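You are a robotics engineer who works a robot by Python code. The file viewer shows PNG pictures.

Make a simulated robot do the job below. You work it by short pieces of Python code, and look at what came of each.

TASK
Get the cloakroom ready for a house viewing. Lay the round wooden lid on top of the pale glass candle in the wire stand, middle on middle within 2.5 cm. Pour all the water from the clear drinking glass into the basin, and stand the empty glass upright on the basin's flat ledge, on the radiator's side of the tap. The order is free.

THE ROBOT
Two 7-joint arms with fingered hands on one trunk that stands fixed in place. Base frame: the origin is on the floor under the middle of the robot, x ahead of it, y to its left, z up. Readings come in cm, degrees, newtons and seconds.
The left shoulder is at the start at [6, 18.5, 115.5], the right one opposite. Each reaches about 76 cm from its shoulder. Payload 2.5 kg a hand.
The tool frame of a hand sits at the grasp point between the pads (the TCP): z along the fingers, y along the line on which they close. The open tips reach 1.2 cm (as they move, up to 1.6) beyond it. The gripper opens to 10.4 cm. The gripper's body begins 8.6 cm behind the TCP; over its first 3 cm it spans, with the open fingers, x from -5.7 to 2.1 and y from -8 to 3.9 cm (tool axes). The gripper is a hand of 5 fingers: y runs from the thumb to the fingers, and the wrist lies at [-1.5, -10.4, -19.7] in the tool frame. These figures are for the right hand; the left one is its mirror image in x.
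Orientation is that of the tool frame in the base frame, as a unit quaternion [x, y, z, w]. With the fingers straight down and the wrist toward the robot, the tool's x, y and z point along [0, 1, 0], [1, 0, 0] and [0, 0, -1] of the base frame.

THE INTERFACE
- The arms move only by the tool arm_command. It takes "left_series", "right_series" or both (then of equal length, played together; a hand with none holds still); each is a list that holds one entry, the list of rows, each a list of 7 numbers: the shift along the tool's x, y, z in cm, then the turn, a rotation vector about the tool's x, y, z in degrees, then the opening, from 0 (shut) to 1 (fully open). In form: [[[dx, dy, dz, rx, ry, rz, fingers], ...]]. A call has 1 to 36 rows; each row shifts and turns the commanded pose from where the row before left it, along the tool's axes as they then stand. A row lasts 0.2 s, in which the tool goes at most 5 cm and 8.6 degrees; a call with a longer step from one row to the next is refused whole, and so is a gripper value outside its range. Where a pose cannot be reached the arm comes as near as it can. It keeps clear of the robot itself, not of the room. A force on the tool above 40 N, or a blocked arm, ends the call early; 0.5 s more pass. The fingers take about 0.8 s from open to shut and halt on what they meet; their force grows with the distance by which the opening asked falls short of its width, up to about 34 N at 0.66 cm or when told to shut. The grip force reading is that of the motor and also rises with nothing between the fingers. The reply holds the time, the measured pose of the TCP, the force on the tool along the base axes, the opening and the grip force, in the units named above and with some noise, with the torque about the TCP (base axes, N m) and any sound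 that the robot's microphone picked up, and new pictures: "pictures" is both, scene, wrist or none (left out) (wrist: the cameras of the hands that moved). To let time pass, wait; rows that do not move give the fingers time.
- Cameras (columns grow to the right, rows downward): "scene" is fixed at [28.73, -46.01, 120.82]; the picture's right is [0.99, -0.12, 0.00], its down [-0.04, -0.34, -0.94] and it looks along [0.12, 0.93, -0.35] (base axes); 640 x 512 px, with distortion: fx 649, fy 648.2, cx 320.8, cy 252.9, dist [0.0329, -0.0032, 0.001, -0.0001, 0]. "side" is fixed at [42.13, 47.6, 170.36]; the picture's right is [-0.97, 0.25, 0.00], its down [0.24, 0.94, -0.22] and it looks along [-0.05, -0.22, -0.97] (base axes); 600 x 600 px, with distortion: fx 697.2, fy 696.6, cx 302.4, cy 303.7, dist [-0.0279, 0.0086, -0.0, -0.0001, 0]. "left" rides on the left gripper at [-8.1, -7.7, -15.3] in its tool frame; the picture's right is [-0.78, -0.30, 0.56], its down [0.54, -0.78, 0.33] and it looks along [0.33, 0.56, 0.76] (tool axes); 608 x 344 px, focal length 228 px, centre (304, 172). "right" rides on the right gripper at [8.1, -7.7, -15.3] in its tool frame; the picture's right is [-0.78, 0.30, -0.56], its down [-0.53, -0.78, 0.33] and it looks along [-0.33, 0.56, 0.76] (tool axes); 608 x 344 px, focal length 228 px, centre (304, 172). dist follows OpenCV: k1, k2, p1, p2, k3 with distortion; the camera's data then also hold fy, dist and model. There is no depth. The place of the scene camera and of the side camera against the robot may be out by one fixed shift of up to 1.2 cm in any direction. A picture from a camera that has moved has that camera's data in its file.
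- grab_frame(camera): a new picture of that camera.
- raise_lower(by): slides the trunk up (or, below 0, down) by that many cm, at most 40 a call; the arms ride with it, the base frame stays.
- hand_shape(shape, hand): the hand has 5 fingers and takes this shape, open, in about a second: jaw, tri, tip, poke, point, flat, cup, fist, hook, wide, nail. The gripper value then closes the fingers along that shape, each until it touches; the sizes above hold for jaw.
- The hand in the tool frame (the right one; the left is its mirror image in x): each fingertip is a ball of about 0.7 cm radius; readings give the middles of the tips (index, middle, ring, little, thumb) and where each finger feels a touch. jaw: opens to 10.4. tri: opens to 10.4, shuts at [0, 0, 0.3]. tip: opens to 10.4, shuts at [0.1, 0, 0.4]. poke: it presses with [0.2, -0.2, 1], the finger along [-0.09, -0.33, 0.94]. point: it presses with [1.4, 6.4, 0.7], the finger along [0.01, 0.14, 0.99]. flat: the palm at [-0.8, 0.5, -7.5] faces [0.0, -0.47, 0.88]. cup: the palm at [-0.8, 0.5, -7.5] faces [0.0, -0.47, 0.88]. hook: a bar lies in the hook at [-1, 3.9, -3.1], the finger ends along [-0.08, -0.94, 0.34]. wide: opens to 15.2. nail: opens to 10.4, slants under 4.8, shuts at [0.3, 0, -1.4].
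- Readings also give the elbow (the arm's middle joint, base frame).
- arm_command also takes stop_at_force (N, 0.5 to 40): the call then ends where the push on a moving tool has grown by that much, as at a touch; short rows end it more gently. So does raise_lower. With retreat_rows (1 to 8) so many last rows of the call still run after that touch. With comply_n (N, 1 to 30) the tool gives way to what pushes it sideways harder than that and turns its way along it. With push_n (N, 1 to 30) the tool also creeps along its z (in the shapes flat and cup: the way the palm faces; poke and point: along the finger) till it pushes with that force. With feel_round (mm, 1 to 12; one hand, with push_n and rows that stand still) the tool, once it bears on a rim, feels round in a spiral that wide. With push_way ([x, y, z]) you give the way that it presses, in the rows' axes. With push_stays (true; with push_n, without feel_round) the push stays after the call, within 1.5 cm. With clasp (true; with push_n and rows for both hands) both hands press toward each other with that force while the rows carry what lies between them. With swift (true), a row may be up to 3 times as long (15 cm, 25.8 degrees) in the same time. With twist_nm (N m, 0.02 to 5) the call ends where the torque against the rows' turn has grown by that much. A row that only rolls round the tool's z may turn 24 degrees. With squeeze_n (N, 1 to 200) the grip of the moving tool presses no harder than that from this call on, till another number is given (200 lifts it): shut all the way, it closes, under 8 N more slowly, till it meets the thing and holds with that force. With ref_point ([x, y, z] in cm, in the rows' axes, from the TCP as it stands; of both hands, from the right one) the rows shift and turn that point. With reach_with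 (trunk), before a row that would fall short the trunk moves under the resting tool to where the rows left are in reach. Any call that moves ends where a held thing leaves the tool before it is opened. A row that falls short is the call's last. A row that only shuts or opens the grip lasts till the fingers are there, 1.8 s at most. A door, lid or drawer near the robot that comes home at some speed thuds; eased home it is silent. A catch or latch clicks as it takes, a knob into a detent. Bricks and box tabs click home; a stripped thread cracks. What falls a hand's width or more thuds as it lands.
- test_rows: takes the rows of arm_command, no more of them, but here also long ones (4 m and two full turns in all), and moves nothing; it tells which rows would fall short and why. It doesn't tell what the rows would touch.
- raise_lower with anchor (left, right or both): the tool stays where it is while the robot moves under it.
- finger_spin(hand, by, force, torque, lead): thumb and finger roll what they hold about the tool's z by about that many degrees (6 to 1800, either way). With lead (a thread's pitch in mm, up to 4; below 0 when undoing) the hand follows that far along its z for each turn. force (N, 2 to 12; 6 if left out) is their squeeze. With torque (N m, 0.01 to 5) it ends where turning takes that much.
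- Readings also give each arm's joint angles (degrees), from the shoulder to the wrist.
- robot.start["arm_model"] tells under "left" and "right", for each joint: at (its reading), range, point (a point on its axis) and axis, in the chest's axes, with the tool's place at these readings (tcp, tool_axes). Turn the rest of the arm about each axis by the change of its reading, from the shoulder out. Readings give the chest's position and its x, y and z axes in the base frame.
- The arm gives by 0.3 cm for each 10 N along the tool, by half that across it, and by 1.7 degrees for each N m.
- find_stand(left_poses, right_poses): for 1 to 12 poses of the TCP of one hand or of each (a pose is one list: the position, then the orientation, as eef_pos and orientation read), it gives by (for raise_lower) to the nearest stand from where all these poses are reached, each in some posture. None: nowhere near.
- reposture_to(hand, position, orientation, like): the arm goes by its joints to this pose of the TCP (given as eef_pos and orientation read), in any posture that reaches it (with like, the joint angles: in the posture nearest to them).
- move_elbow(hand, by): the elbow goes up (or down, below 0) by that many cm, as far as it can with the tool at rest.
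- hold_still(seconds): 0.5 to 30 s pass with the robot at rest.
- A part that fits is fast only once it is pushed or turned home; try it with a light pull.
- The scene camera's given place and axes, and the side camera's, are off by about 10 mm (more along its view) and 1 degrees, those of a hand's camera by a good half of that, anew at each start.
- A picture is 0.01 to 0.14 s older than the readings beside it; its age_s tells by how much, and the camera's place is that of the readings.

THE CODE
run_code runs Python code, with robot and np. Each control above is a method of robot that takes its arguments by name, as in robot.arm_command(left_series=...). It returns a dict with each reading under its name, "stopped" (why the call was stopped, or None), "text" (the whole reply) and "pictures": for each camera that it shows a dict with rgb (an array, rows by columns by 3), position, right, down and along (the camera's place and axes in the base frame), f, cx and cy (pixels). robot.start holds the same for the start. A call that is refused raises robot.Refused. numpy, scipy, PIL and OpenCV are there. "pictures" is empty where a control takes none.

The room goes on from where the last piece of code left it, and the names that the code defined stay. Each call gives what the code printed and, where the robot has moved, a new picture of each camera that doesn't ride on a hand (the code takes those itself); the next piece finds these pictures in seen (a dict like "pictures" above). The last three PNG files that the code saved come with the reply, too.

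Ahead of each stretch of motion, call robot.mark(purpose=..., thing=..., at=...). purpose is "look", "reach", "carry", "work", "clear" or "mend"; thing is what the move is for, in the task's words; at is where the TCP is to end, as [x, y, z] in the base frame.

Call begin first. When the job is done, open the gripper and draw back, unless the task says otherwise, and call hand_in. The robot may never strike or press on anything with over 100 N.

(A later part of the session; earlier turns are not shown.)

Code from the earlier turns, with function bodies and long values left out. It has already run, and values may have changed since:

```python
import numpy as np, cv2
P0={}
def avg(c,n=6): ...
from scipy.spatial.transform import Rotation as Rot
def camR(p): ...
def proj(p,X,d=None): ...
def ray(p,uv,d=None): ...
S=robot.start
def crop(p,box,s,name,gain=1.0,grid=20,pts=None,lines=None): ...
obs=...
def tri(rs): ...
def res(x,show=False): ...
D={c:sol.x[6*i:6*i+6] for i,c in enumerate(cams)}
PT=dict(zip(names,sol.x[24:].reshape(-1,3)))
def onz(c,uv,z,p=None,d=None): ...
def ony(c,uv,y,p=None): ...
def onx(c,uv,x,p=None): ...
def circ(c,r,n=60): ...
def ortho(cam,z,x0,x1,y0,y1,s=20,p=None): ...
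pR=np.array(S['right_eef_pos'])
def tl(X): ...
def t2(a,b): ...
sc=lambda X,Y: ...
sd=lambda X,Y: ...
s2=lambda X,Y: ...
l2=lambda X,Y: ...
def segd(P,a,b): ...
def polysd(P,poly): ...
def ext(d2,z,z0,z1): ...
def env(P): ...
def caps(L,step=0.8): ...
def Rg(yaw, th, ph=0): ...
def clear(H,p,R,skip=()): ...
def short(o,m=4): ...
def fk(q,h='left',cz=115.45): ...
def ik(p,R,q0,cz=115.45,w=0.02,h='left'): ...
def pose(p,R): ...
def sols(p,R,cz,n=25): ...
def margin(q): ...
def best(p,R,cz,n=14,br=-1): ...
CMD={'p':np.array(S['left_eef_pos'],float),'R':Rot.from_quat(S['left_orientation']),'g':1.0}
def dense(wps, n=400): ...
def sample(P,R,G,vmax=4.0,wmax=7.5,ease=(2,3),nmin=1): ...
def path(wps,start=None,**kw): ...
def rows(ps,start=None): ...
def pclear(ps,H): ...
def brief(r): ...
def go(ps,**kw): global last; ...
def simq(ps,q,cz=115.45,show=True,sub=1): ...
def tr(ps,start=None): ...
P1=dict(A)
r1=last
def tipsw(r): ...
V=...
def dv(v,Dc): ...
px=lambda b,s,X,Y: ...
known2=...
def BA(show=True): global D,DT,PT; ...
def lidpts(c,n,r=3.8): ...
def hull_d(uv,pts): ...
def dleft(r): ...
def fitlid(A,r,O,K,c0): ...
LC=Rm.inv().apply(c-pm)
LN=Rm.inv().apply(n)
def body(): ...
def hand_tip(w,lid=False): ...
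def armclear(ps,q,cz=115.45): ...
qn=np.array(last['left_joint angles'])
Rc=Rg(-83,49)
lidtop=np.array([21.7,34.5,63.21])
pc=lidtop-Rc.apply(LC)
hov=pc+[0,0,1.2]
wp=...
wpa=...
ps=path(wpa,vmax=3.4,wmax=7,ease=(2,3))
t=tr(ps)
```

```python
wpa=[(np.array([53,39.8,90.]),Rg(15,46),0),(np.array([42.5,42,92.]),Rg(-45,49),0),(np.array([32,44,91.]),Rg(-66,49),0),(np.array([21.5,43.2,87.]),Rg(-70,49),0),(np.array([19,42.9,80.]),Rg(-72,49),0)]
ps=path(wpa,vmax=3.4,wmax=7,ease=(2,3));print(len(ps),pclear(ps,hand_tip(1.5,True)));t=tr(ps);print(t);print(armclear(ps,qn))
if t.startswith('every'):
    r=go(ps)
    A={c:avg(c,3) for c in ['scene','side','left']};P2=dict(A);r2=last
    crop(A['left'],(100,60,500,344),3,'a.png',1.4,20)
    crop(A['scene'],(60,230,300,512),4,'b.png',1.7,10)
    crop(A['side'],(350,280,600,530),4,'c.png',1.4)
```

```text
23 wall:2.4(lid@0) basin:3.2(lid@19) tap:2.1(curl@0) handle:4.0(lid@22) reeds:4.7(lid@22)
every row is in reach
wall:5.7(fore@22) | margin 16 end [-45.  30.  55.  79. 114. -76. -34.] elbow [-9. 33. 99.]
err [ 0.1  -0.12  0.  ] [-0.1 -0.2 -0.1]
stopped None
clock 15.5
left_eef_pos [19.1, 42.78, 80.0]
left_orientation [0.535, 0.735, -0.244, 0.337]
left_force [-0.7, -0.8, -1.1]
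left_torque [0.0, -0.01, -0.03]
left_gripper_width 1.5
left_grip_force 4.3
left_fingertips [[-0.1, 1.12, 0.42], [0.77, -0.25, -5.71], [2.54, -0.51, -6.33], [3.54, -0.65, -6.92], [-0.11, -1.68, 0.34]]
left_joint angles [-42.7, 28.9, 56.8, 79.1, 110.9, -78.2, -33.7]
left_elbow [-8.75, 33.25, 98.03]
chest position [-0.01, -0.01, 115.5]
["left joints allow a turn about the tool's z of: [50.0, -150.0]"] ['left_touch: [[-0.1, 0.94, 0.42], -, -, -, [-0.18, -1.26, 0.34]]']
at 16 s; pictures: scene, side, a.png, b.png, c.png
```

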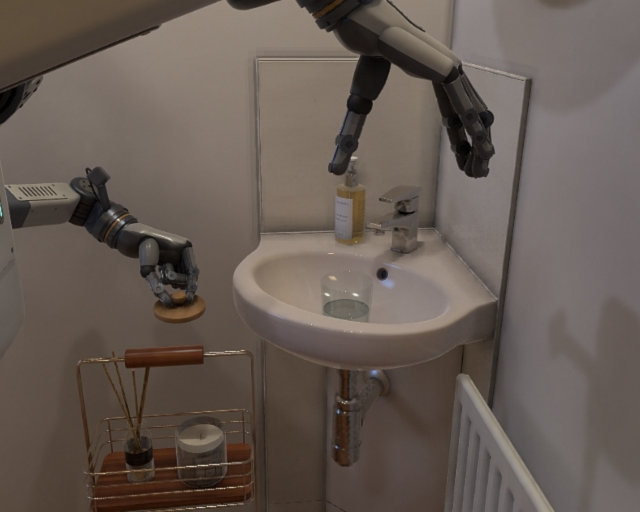

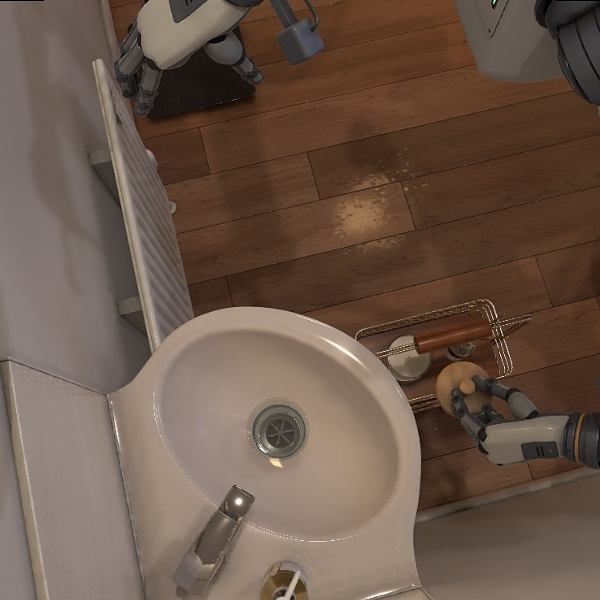

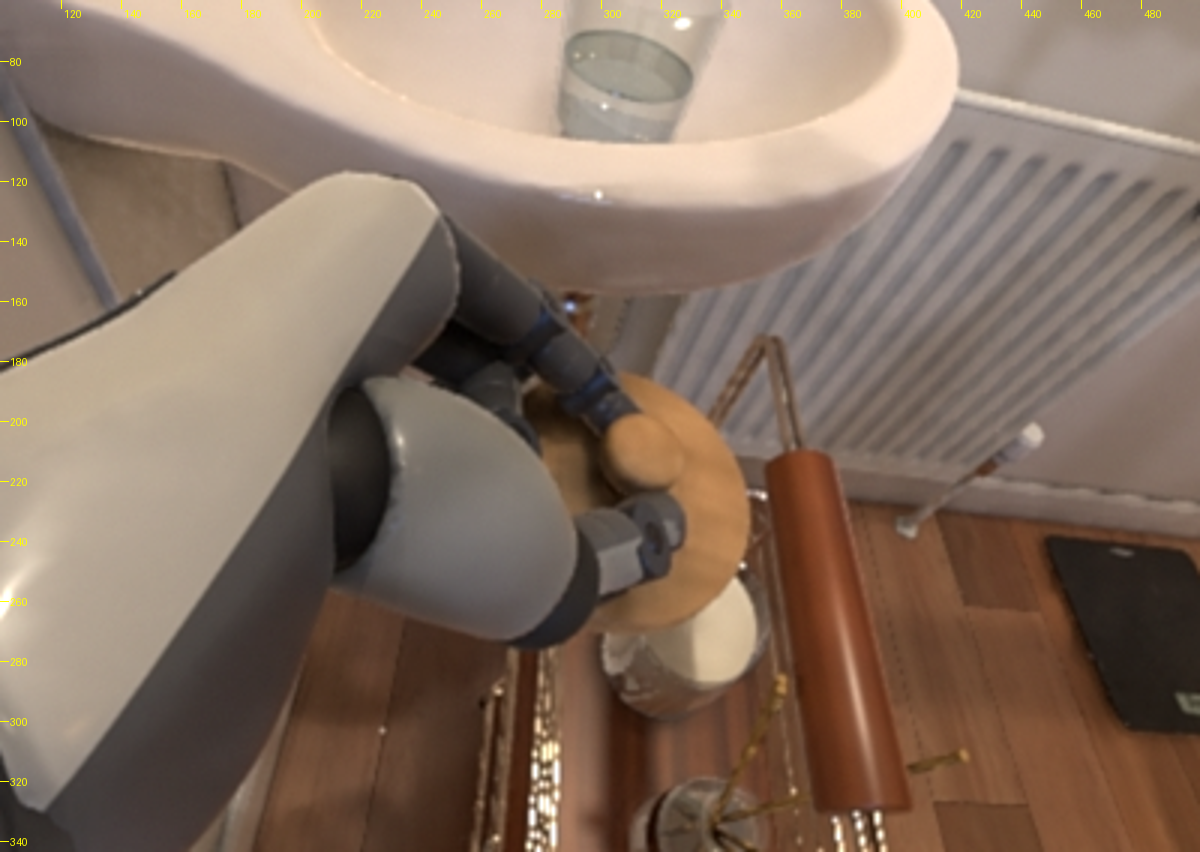

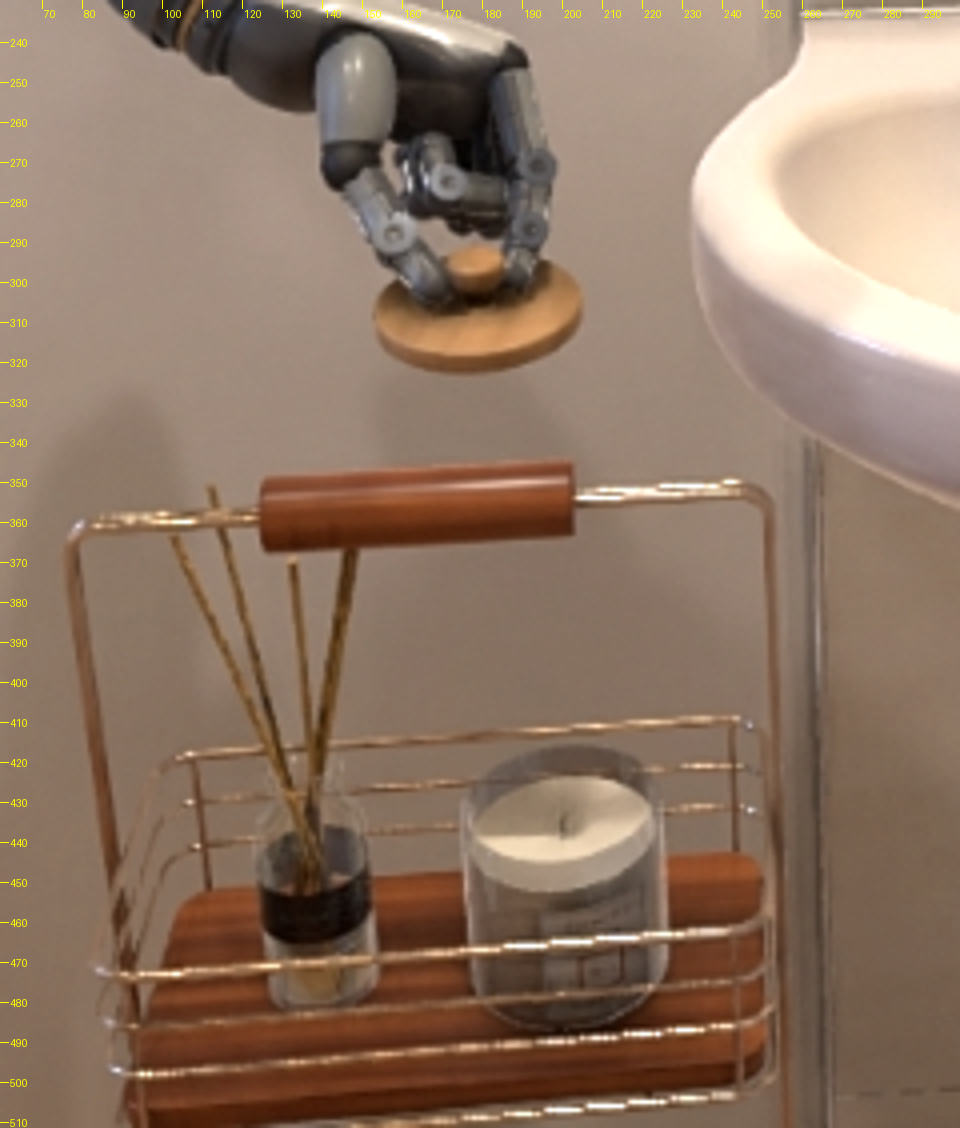

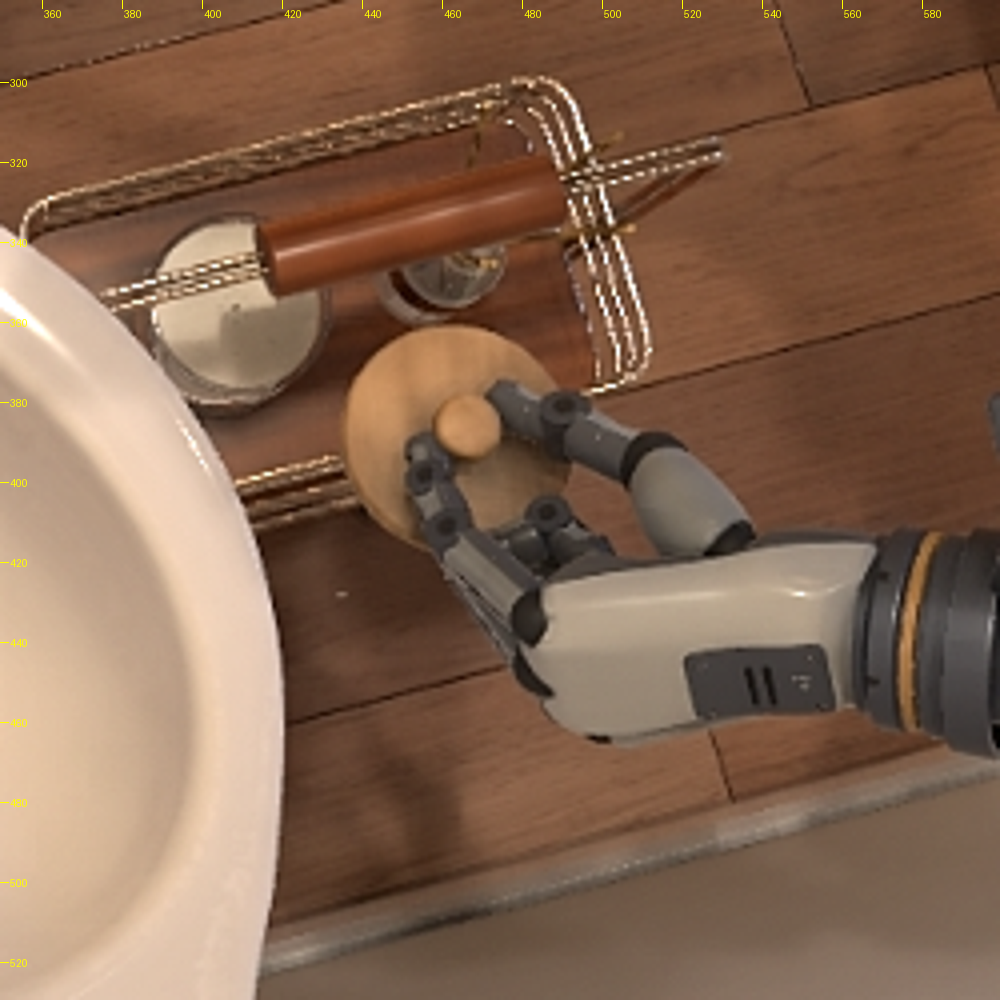

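```python
V['l2']=(P2['left'],'left',Rot.from_quat(r2['left_orientation']))
T2=tipsw(r2)
obs['wireR']={'l2':px((100,60),3,770,340),'scene':px((60,330),6,1140,142),'left':px((420,210),7,255,170)}
obs['reed1']={'l2':px((100,60),3,783,680),'side':px((350,280),6,738,397),'left':px((420,210),7,572,757)}
obs['reed2']={'l2':px((100,60),3,968,756),'scene':px((60,330),6,438,238),'left':px((420,210),7,900,762),'side':px((350,280),6,733,157)}
obs['hL']['l2']=px((100,60),3,858,795)
obs['knob2']={'l2':px((100,60),3,644,452),'scene':px((60,230),4,476,268),'side':px((350,280),4,469,426)}
known2+=[('scene',T2[4],px((60,230),4,432,287)),('scene',T2[0],px((60,230),4,519,273))]
del obs['hL']['l2']
BA()
O={'side':[px((350,280),4,*a) for a in [(343,430),(355,380),(400,338),(460,324),(520,342),(555,378),(572,470),(355,490),(400,538)]],
'scene':[px((60,230),4,*a) for a in [(373,325),(385,352),(420,368),(470,374),(530,362),(570,335),(584,300),(570,272),(385,290)]],
'left':[px((100,60),3,*a) for a in [(620,372),(680,398),(730,450),(749,510),(740,565),(700,610),(640,631),(530,390)]]}
K={'left':px((100,60),3,644,452),'side':px((350,280),4,469,426),'scene':px((60,230),4,476,268)}
c,n=fitlid(P2,r2,O,K,np.array([19,42.5,78.9]))
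Rm=Rot.from_quat(r2['left_orientation']);pm=np.array(r2['left_eef_pos'])
print(c,n,Rm.inv().apply(c-pm),LC)
crop(P2['left'],(260,150,440,344),6,'a.png',1.4,20,None,[proj(P2['left'],circ(np.array([21.7,34.5,62.55]),3.7),D['l2']),proj(P2['left'],circ(np.array([21.7,34.5,55.4]),3.7),D['l2'])])
crop(P2['scene'],(160,400,260,500),9,'b.png',1.8,10,None,[proj(P2['scene'],circ(np.array([21.7,34.5,62.55]),3.7),D['scene'])])
```

```text
radtop scene [ 1.1 -0.4]
radtop right [-1.   1.5]
leverR l1 [-0.9  0.1]
wireR l2 [-0.2 -0.8]
tip side [-2.1  0.3]
tip side [1.9 0.3]
tip left [ 0.6 -1.6]
tip left [-0.1 -2.5]
tip left [-0.9 -1.9]
tip left [-3.8 -9.2]
tip right [-0.7 -3.3]
tip l1 [1.4 1.8]
tip l1 [-0.6  4.9]
tip side [-0.  -0.4]
tip side [-1.1 -0.4]
tip scene [-0.6  0. ]
tip scene [ 1.  -0.2]
tip scene [-1.8  0.6]
scene [ 0.56 -1.19 -0.11 -0.56 -0.48  0.34]
side [ 0.04 -0.63  0.42 -0.21  0.07  0.05]
left [ 0.57  0.31  0.6  -0.28  0.27 -0.08]
right [-0.1   0.68 -0.82 -0.1   0.4  -0.21]
knob [60.3  46.55 84.64]
lid [60.28 46.66 82.77]
ovf [51.31 49.76 79.67]
rim [44.06 41.76 82.11]
water [44.08 41.87 77.43]
drain [44.08 41.9  73.19]
ledgeend [63.91 32.37 82.56]
hR [22.69 34.87 74.65]
hL [12.03 34.88 74.67]
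wick [21.63 34.69 61.11]
crim [21.59 34.54 62.22]
radtop [58.38 27.92 73.36]
knobc [60.31 46.58 84.37]
corner [63.95 64.1  82.45]
tapbase [58.42 55.24 82.16]
leverR [52.25 49.24 92.42]
wireR [29.19 35.05 74.32]
reed1 [15.17 36.96 74.95]
reed2 [13.53 31.43 74.87]
knob2 [19.02 42.47 80.32]
[-0.4  0.4  0.2  0.7  1.1  0.5 -0.2  0.1  0.3  0.3  0.8  0.2  0.2 -0.
 -0.4  0.5  0.6 -0.4 -0.1 -0.4 -0.  -0.1 -0.2 -0.5 -0.1 -0.2  0.4  0.7
 -0.4  0.5  0.1  0.3]
[19.00370602 42.62792675 78.81850994] [ 0.01997783 -0.11387971  0.99329366] [ 0.81879312 -0.14072938  0.85912201] [ 0.69029859 -0.01551566  0.92130383]
at 16 s; pictures: a.png, b.png
```

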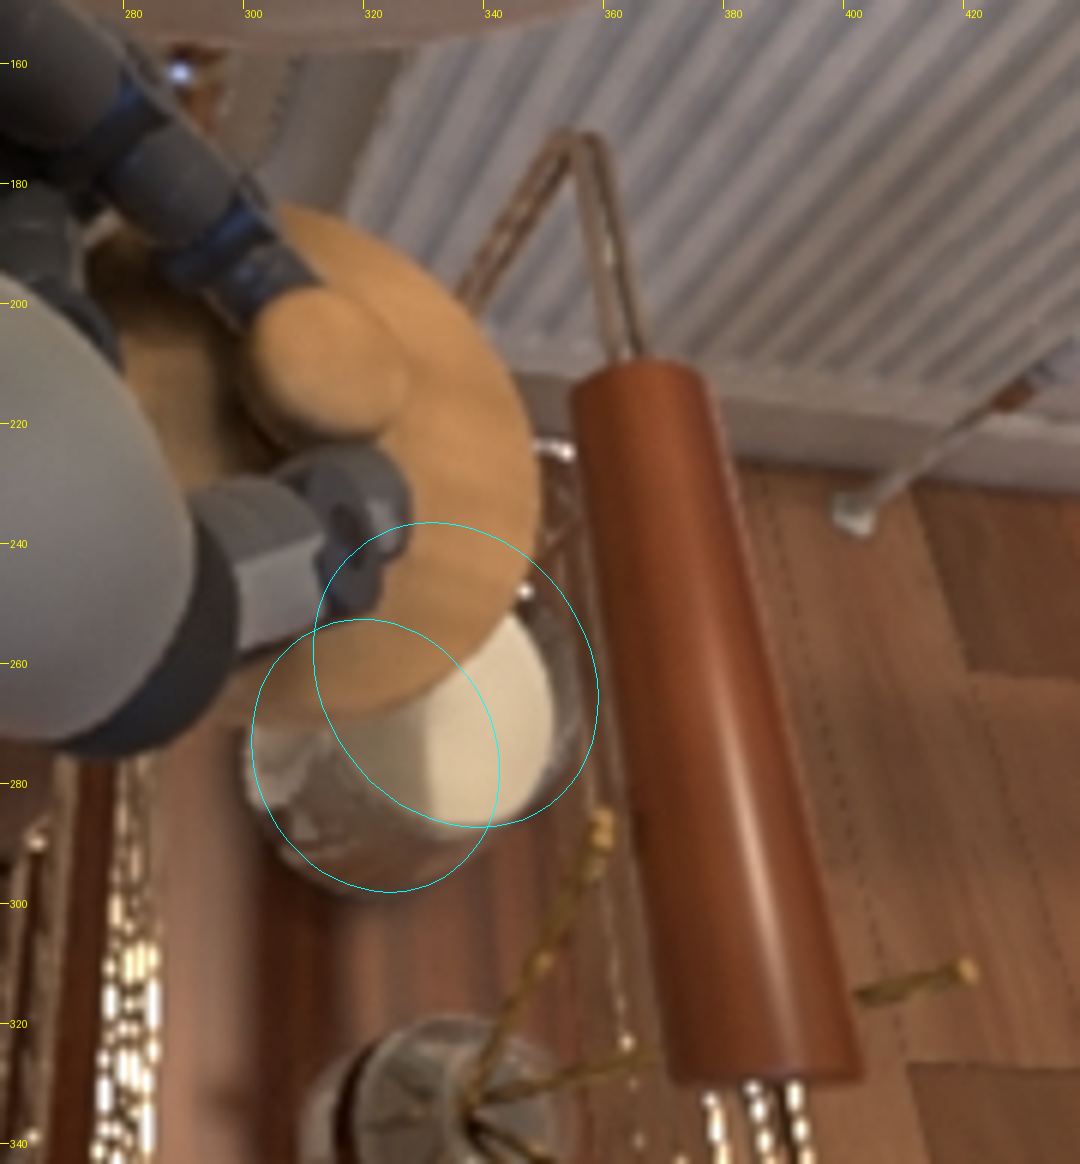

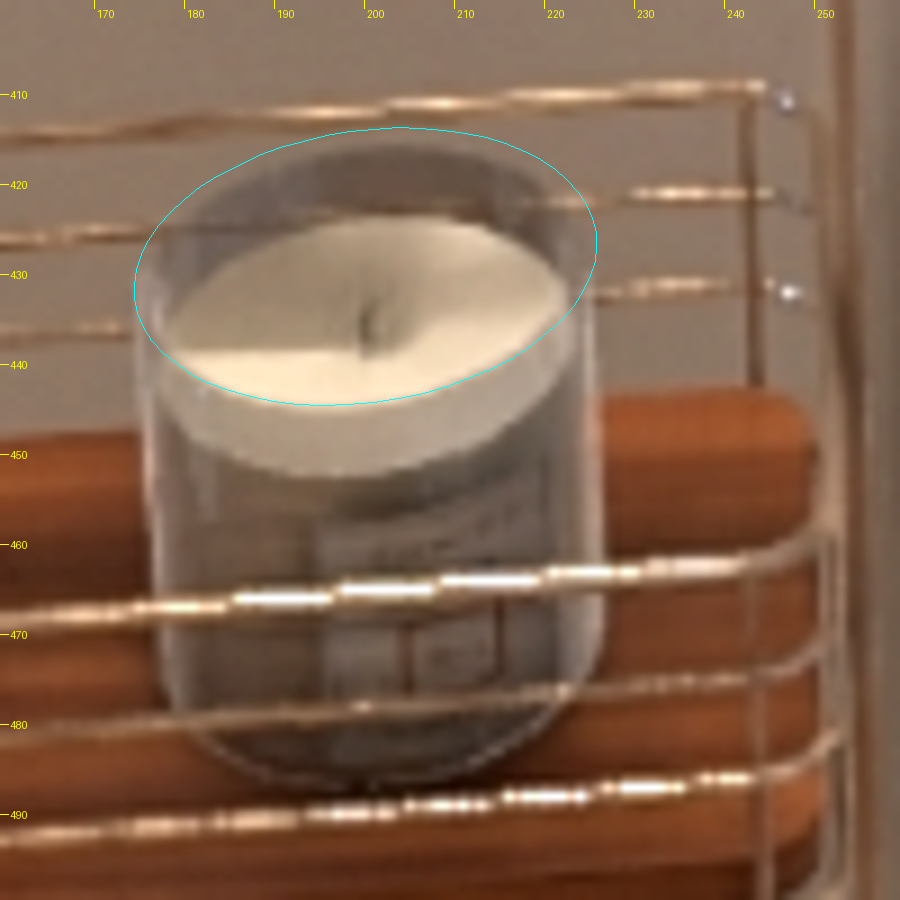

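```python
LC=np.array([0.70,-0.10,0.92])
Rc=Rg(-83,49);lidtop=np.array([21.6,34.62,63.0]);pc=lidtop-Rc.apply(LC);hov=pc+[-0.08,0.1,1.3]
robot.mark(purpose='carry',thing='round wooden lid',at=[float(x) for x in pc.round(1)])
wp=[(np.array([19,42.9,74.]),Rg(-74,49),0),(np.array([19.4,41.8,67.5]),Rg(-78,49),0),(np.array([20.6,38.5,65.8]),Rg(-82,49),0),(hov,Rc,0)]
ps=path(wp,vmax=2.6,wmax=7,ease=(1,3));print(len(ps),pclear(ps,hand_tip(1.5,True)));print(armclear(ps,np.array(last['left_joint angles'])));t=tr(ps);print(t)
if t.startswith('every'):
    r=go(ps)
    A={c:avg(c,3) for c in ['scene','side','left']};P3=dict(A);r3=last
    crop(A['left'],(230,130,410,310),6,'a.png',1.4,20,None,[proj(A['left'],circ(np.array([21.6,34.62,62.3]),3.7),dleft(r))])
    crop(A['scene'],(100,330,270,500),6,'b.png',1.7,10)
    crop(A['side'],(360,300,520,460),6,'c.png',1.4)
```

```text
10 wall:4.0(wrist@3) basin:2.4(idx@8) handle:2.9(lid@1) basket:2.5(lid@7) reeds:2.7(th@9)
wall:5.0(fore@3) handle:6.9(fore@9) | margin 25 end [-22.  26.  37.  53. 101. -77. -58.] elbow [-1. 31. 93.]
every row is in reach
err [-0.05 -0.15 -0.09] [-0.2 -0.1  0.1]
stopped None
clock 18.2
left_eef_pos [21.54, 34.82, 65.34]
left_orientation [0.602, 0.681, -0.275, 0.312]
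left_force [1.2, -0.6, -0.5]
left_torque [0.01, 0.04, -0.02]
left_gripper_width 1.43
left_grip_force 4.8
left_fingertips [[-0.1, 1.12, 0.42], [0.77, -0.25, -5.71], [2.46, -0.49, -6.35], [3.54, -0.65, -6.92], [-0.11, -1.68, 0.34]]
left_joint angles [-20.7, 25.4, 37.9, 51.3, 100.5, -77.2, -59.2]
left_elbow [-0.9, 31.17, 92.89]
chest position [-0.01, -0.01, 115.5]
["left joints allow a turn about the tool's z of: [10.0, -170.0]"] ['left_touch: [[-0.13, 1.0, 0.38], -, -, -, [-0.23, -1.3, 0.26]]']
at 18 s; pictures: scene, side, a.png, b.png, c.png
```

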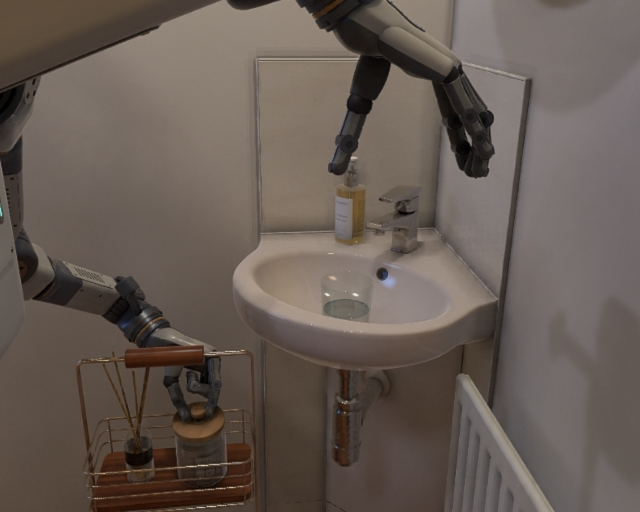

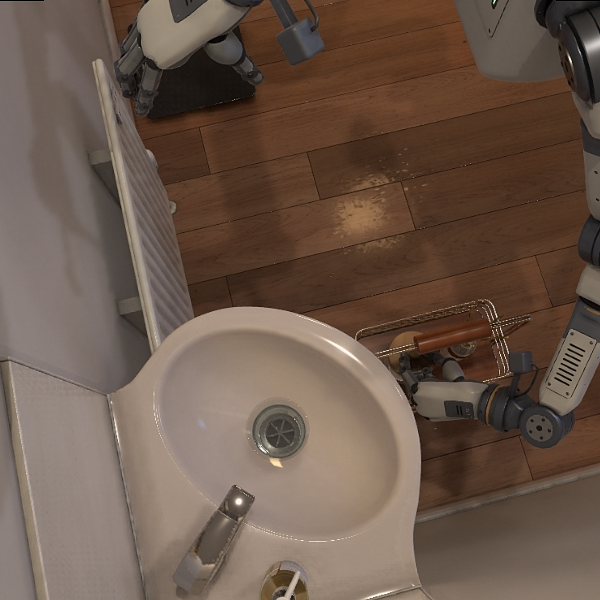

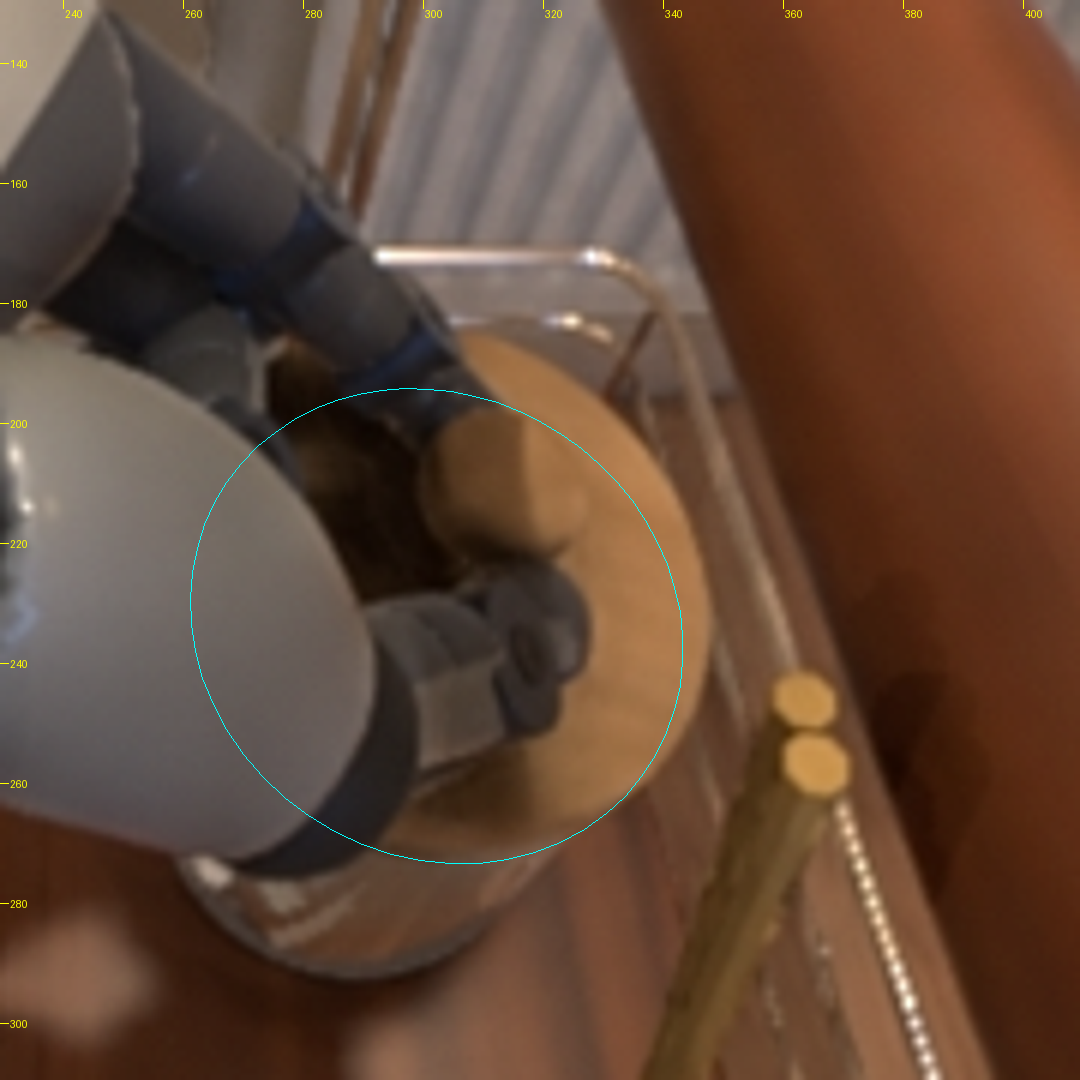

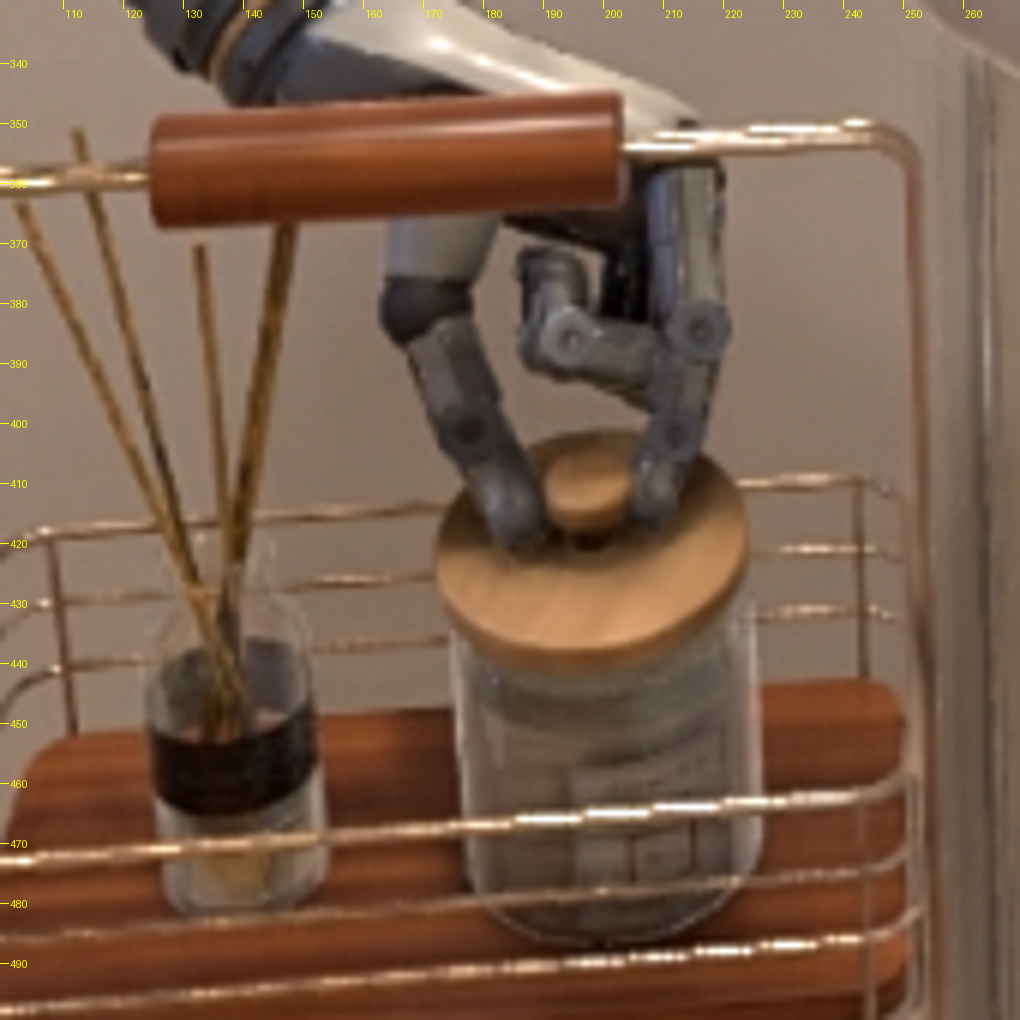

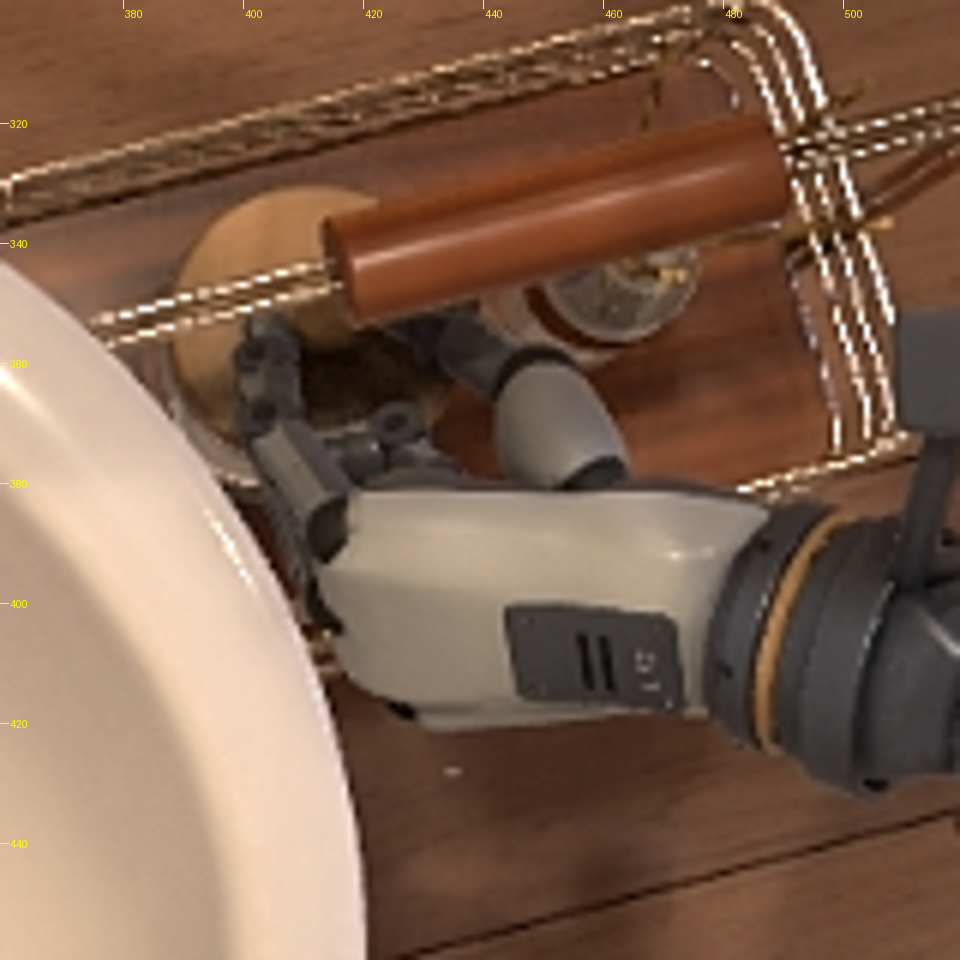

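```python
tgt=CMD['p']+[0.2,-0.03,-1.35]
ps=path([(CMD['p']+[0.18,0,-0.5],Rc,0),(tgt,Rc,0)],vmax=0.35,ease=(0,1))
print(len(ps))
r=go(ps,stop_at_force=3)
A={c:avg(c,3) for c in ['scene','side','left']}
crop(A['left'],(230,130,410,310),5,'a.png',1.4,20)
crop(A['scene'],(150,370,250,500),8,'b.png',1.7,10,None,[proj(A['scene'],circ(np.array([21.6,34.62,63.0]),3.8),D['scene'])])
```

```text
5
err [-0.04 -0.01  0.15] [-0.3 -0.1  0.1]
stopped stopped in row 5 (left hand): the force on the tool changed by as much as was asked; the commanded pose now lies on the row's line, as far along as the tool got
clock 19.9
left_eef_pos [21.75, 34.93, 64.23]
left_orientation [0.602, 0.681, -0.276, 0.313]
left_force [-1.0, 0.4, 1.5]
left_torque [-0.06, 0.04, -0.02]
left_gripper_width 1.4
left_grip_force 5.5
left_fingertips [[-0.1, 1.12, 0.42], [0.76, -0.28, -5.83], [2.42, -0.47, -6.49], [3.73, -0.57, -6.92], [-0.27, -1.69, 0.28]]
left_joint angles [-17.8, 26.2, 37.1, 45.9, 100.1, -77.5, -62.1]
left_elbow [0.35, 31.53, 92.44]
chest position [-0.02, -0.02, 115.49]
["left joints allow a turn about the tool's z of: [10.0, -170.0]", "stopped in row 5 (left hand): the force on the tool changed by as much as was asked; the commanded pose now lies on the row's line, as far along as the tool got"] ['left_touch: [[-0.03, 1.11, 0.48], -, -, -, [-0.09, -1.48, 0.5]]']
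at 20 s; pictures: scene, side, a.png, b.png
```

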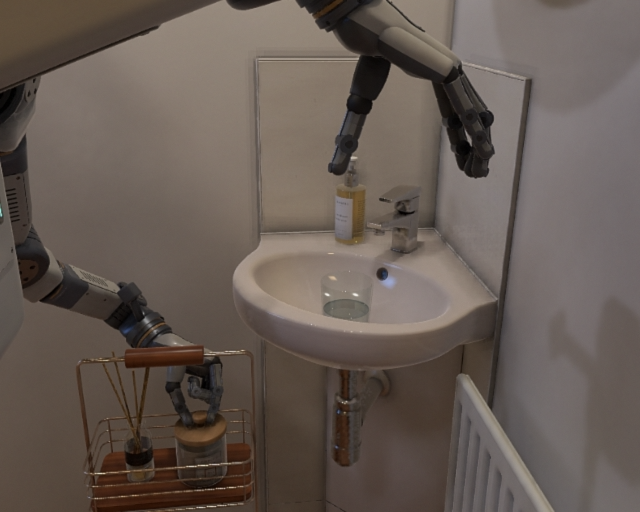

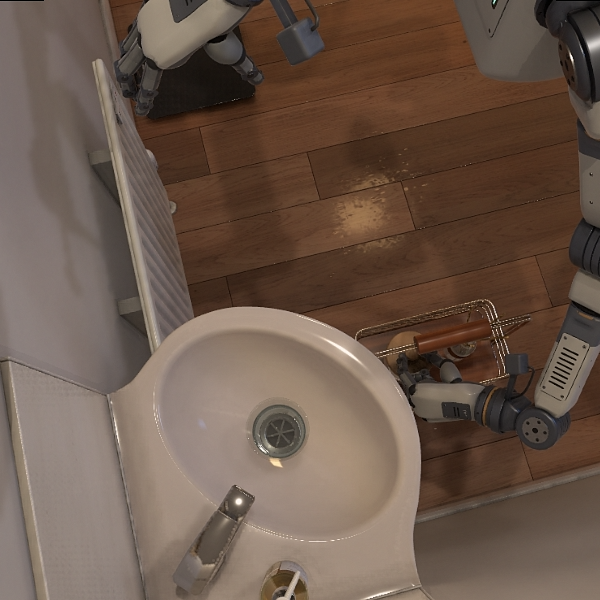

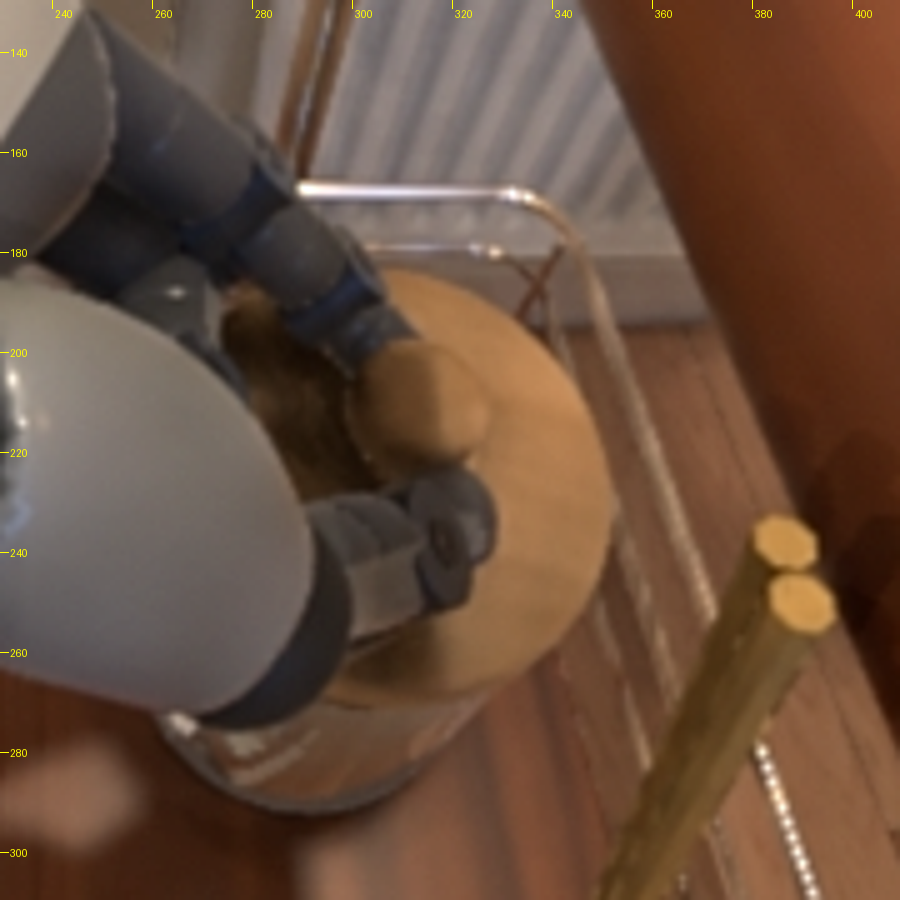

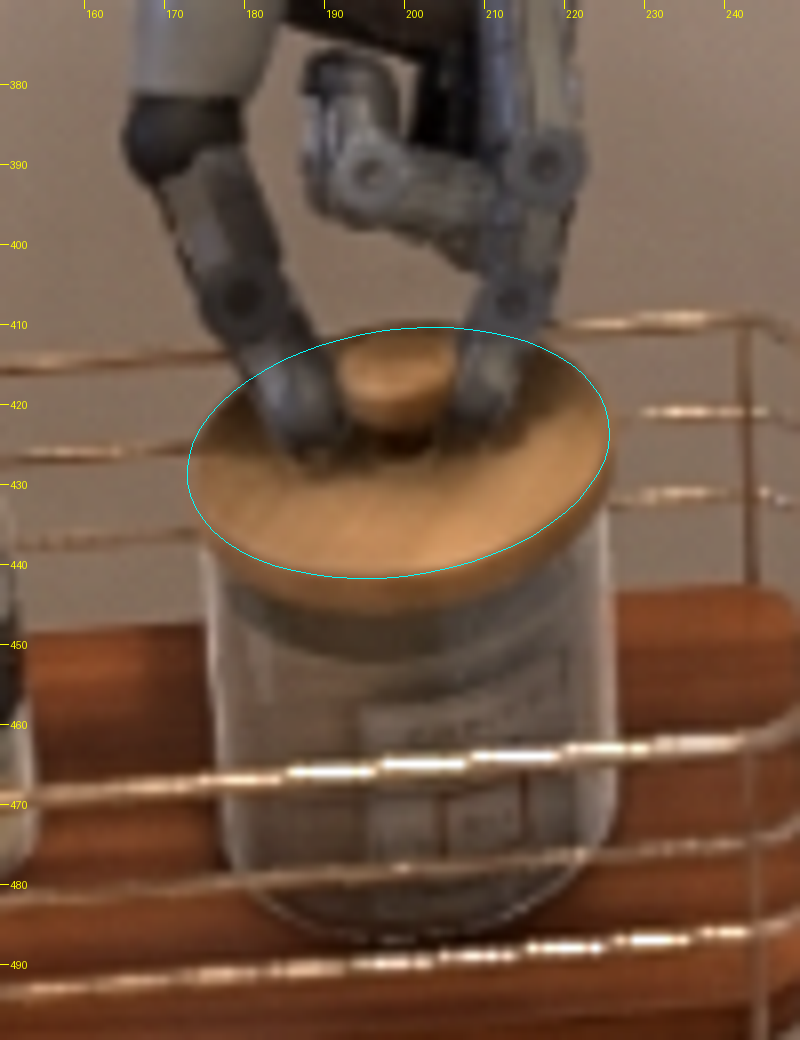

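```python
def ontool(c,uv,r,x,p):
    R=Rot.from_quat(r['left_orientation']);o,v=ray(p,uv,D[c]);o=R.inv().apply(o-np.array(r['left_eef_pos']));v=R.inv().apply(v);return (o+v*(x-o[0])/v[0]).round(2)
print('open 4.2',r1['left_fingertips'][0],r1['left_fingertips'][4])
for n,X,Y,x in [('thIP',388,400,-.9),('thMP',428,305,0),('iPIP',650,624,-1.4),('iDIP',603,657,-1.0),('iMCP',693,495,-1.4),('thtip',411,457,0),('itip',582,637,0)]:
    print(n,ontool('side',px((60,380),5,X,Y),r1,x,P1['side']))
print('open 1.5',r2['left_fingertips'][0],r2['left_fingertips'][4])
for n,a,b in [('thIP',(395,233),(563,405)),('thMP',(345,165),(648,458)),('iPIP',(538,163),(447,526)),('iDIP',(533,229),(423,473)),('mDIP',(448,181),(547,512)),('iMCP',(510,68),(528,615))]:
    X=tri([ray(P2['scene'],px((60,230),4,*a),D['scene']),ray(P2['side'],px((350,280),4,*b),D['side'])])
    print(n,Rot.from_quat(r2['left_orientation']).inv().apply(X-r2['left_eef_pos']).round(2))
print('open 10.3')
for n,X,Y,x in [('thIP',172,305,-.9),('thMP',240,100,0),('iPIP',776,205,-1.4),('iDIP',824,357,-1.0),('thtip',155,440,0),('itip',858,450,-.1)]:
    print(n,ontool('scene',px((180,0),8,X,Y),S,x,P0['scene']))
print('right jaw')
for n,X,Y,tx in [('little PIP',1158,466,-5),('little DIP',1198,550,-5),('little tip',1222,605,-4.3),('mid PIP',1228,475,-1.9),('idx PIP',1100,485,0.1),('idx DIP',1132,592,0.0),('thumb IP',677,578,-.9),('thumb MP',718,415,0),('thumb tip',633,668,0)]:
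    print(n,tl(ony('scene',(180+X/4-.5,Y/4-.5),pR[1]+tx)))
crop(P0['scene'],(420,50,510,190),8,'a.png',2.2,10)
crop(P2['left'],(230,0,400,130),7,'b.png',1.3,10,None,[proj(P2['left'],circ(PT['rim'],3.97),D['l2']),proj(P2['left'],circ(PT['water'],3.5),D['l2'])])
crop(P0['right'],(0,90,70,200),9,'c.png',1.3,10,None,[proj(P0['right'],circ(PT['rim'],3.97),D['right']),proj(P0['right'],circ(PT['water'],3.5),D['right']),proj(P0['right'],circ(PT['drain']+[0,0,0.2],3.3),D['right'])])
```

```text
open 4.2 [-0.06, 2.81, 0.41] [0.01, -2.89, 0.3]
thIP [-0.9  -3.8  -1.91]
thMP [ 0.   -4.5  -4.24]
iPIP [-1.4   4.17 -3.91]
iDIP [-1.    3.75 -1.15]
iMCP [-1.4   3.17 -8.25]
thtip [ 0.   -2.86  0.34]
itip [0.   2.94 0.4 ]
open 1.5 [-0.1, 1.12, 0.42] [-0.11, -1.68, 0.34]
thIP [-0.88 -2.8  -1.71]
thMP [-0.43 -3.75 -4.96]
iPIP [-1.25  2.89 -3.47]
iDIP [-0.91  2.14 -0.94]
mDIP [ 0.21 -0.23 -4.02]
iMCP [-1.09  2.9  -7.76]
open 10.3
thIP [-0.9  -5.56 -1.94]
thMP [ 0.   -4.34 -5.05]
iPIP [-1.4   4.24 -3.57]
iDIP [-1.    5.01 -1.21]
thtip [ 0.   -6.01  0.21]
itip [-0.1   5.62  0.32]
right jaw
little PIP [-5.   3.8 -4.9]
little DIP [-5.   4.8 -3.2]
little tip [-4.3  5.7 -1.9]
mid PIP [-1.9  6.5 -4.2]
idx PIP [ 0.1  4.3 -3.6]
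idx DIP [ 0.   5.2 -1.3]
thumb IP [-0.9 -5.2 -1.9]
thumb MP [-0.  -4.3 -5.2]
thumb tip [-0.  -6.   0.3]
at 20 s; pictures: a.png, b.png, c.png
```

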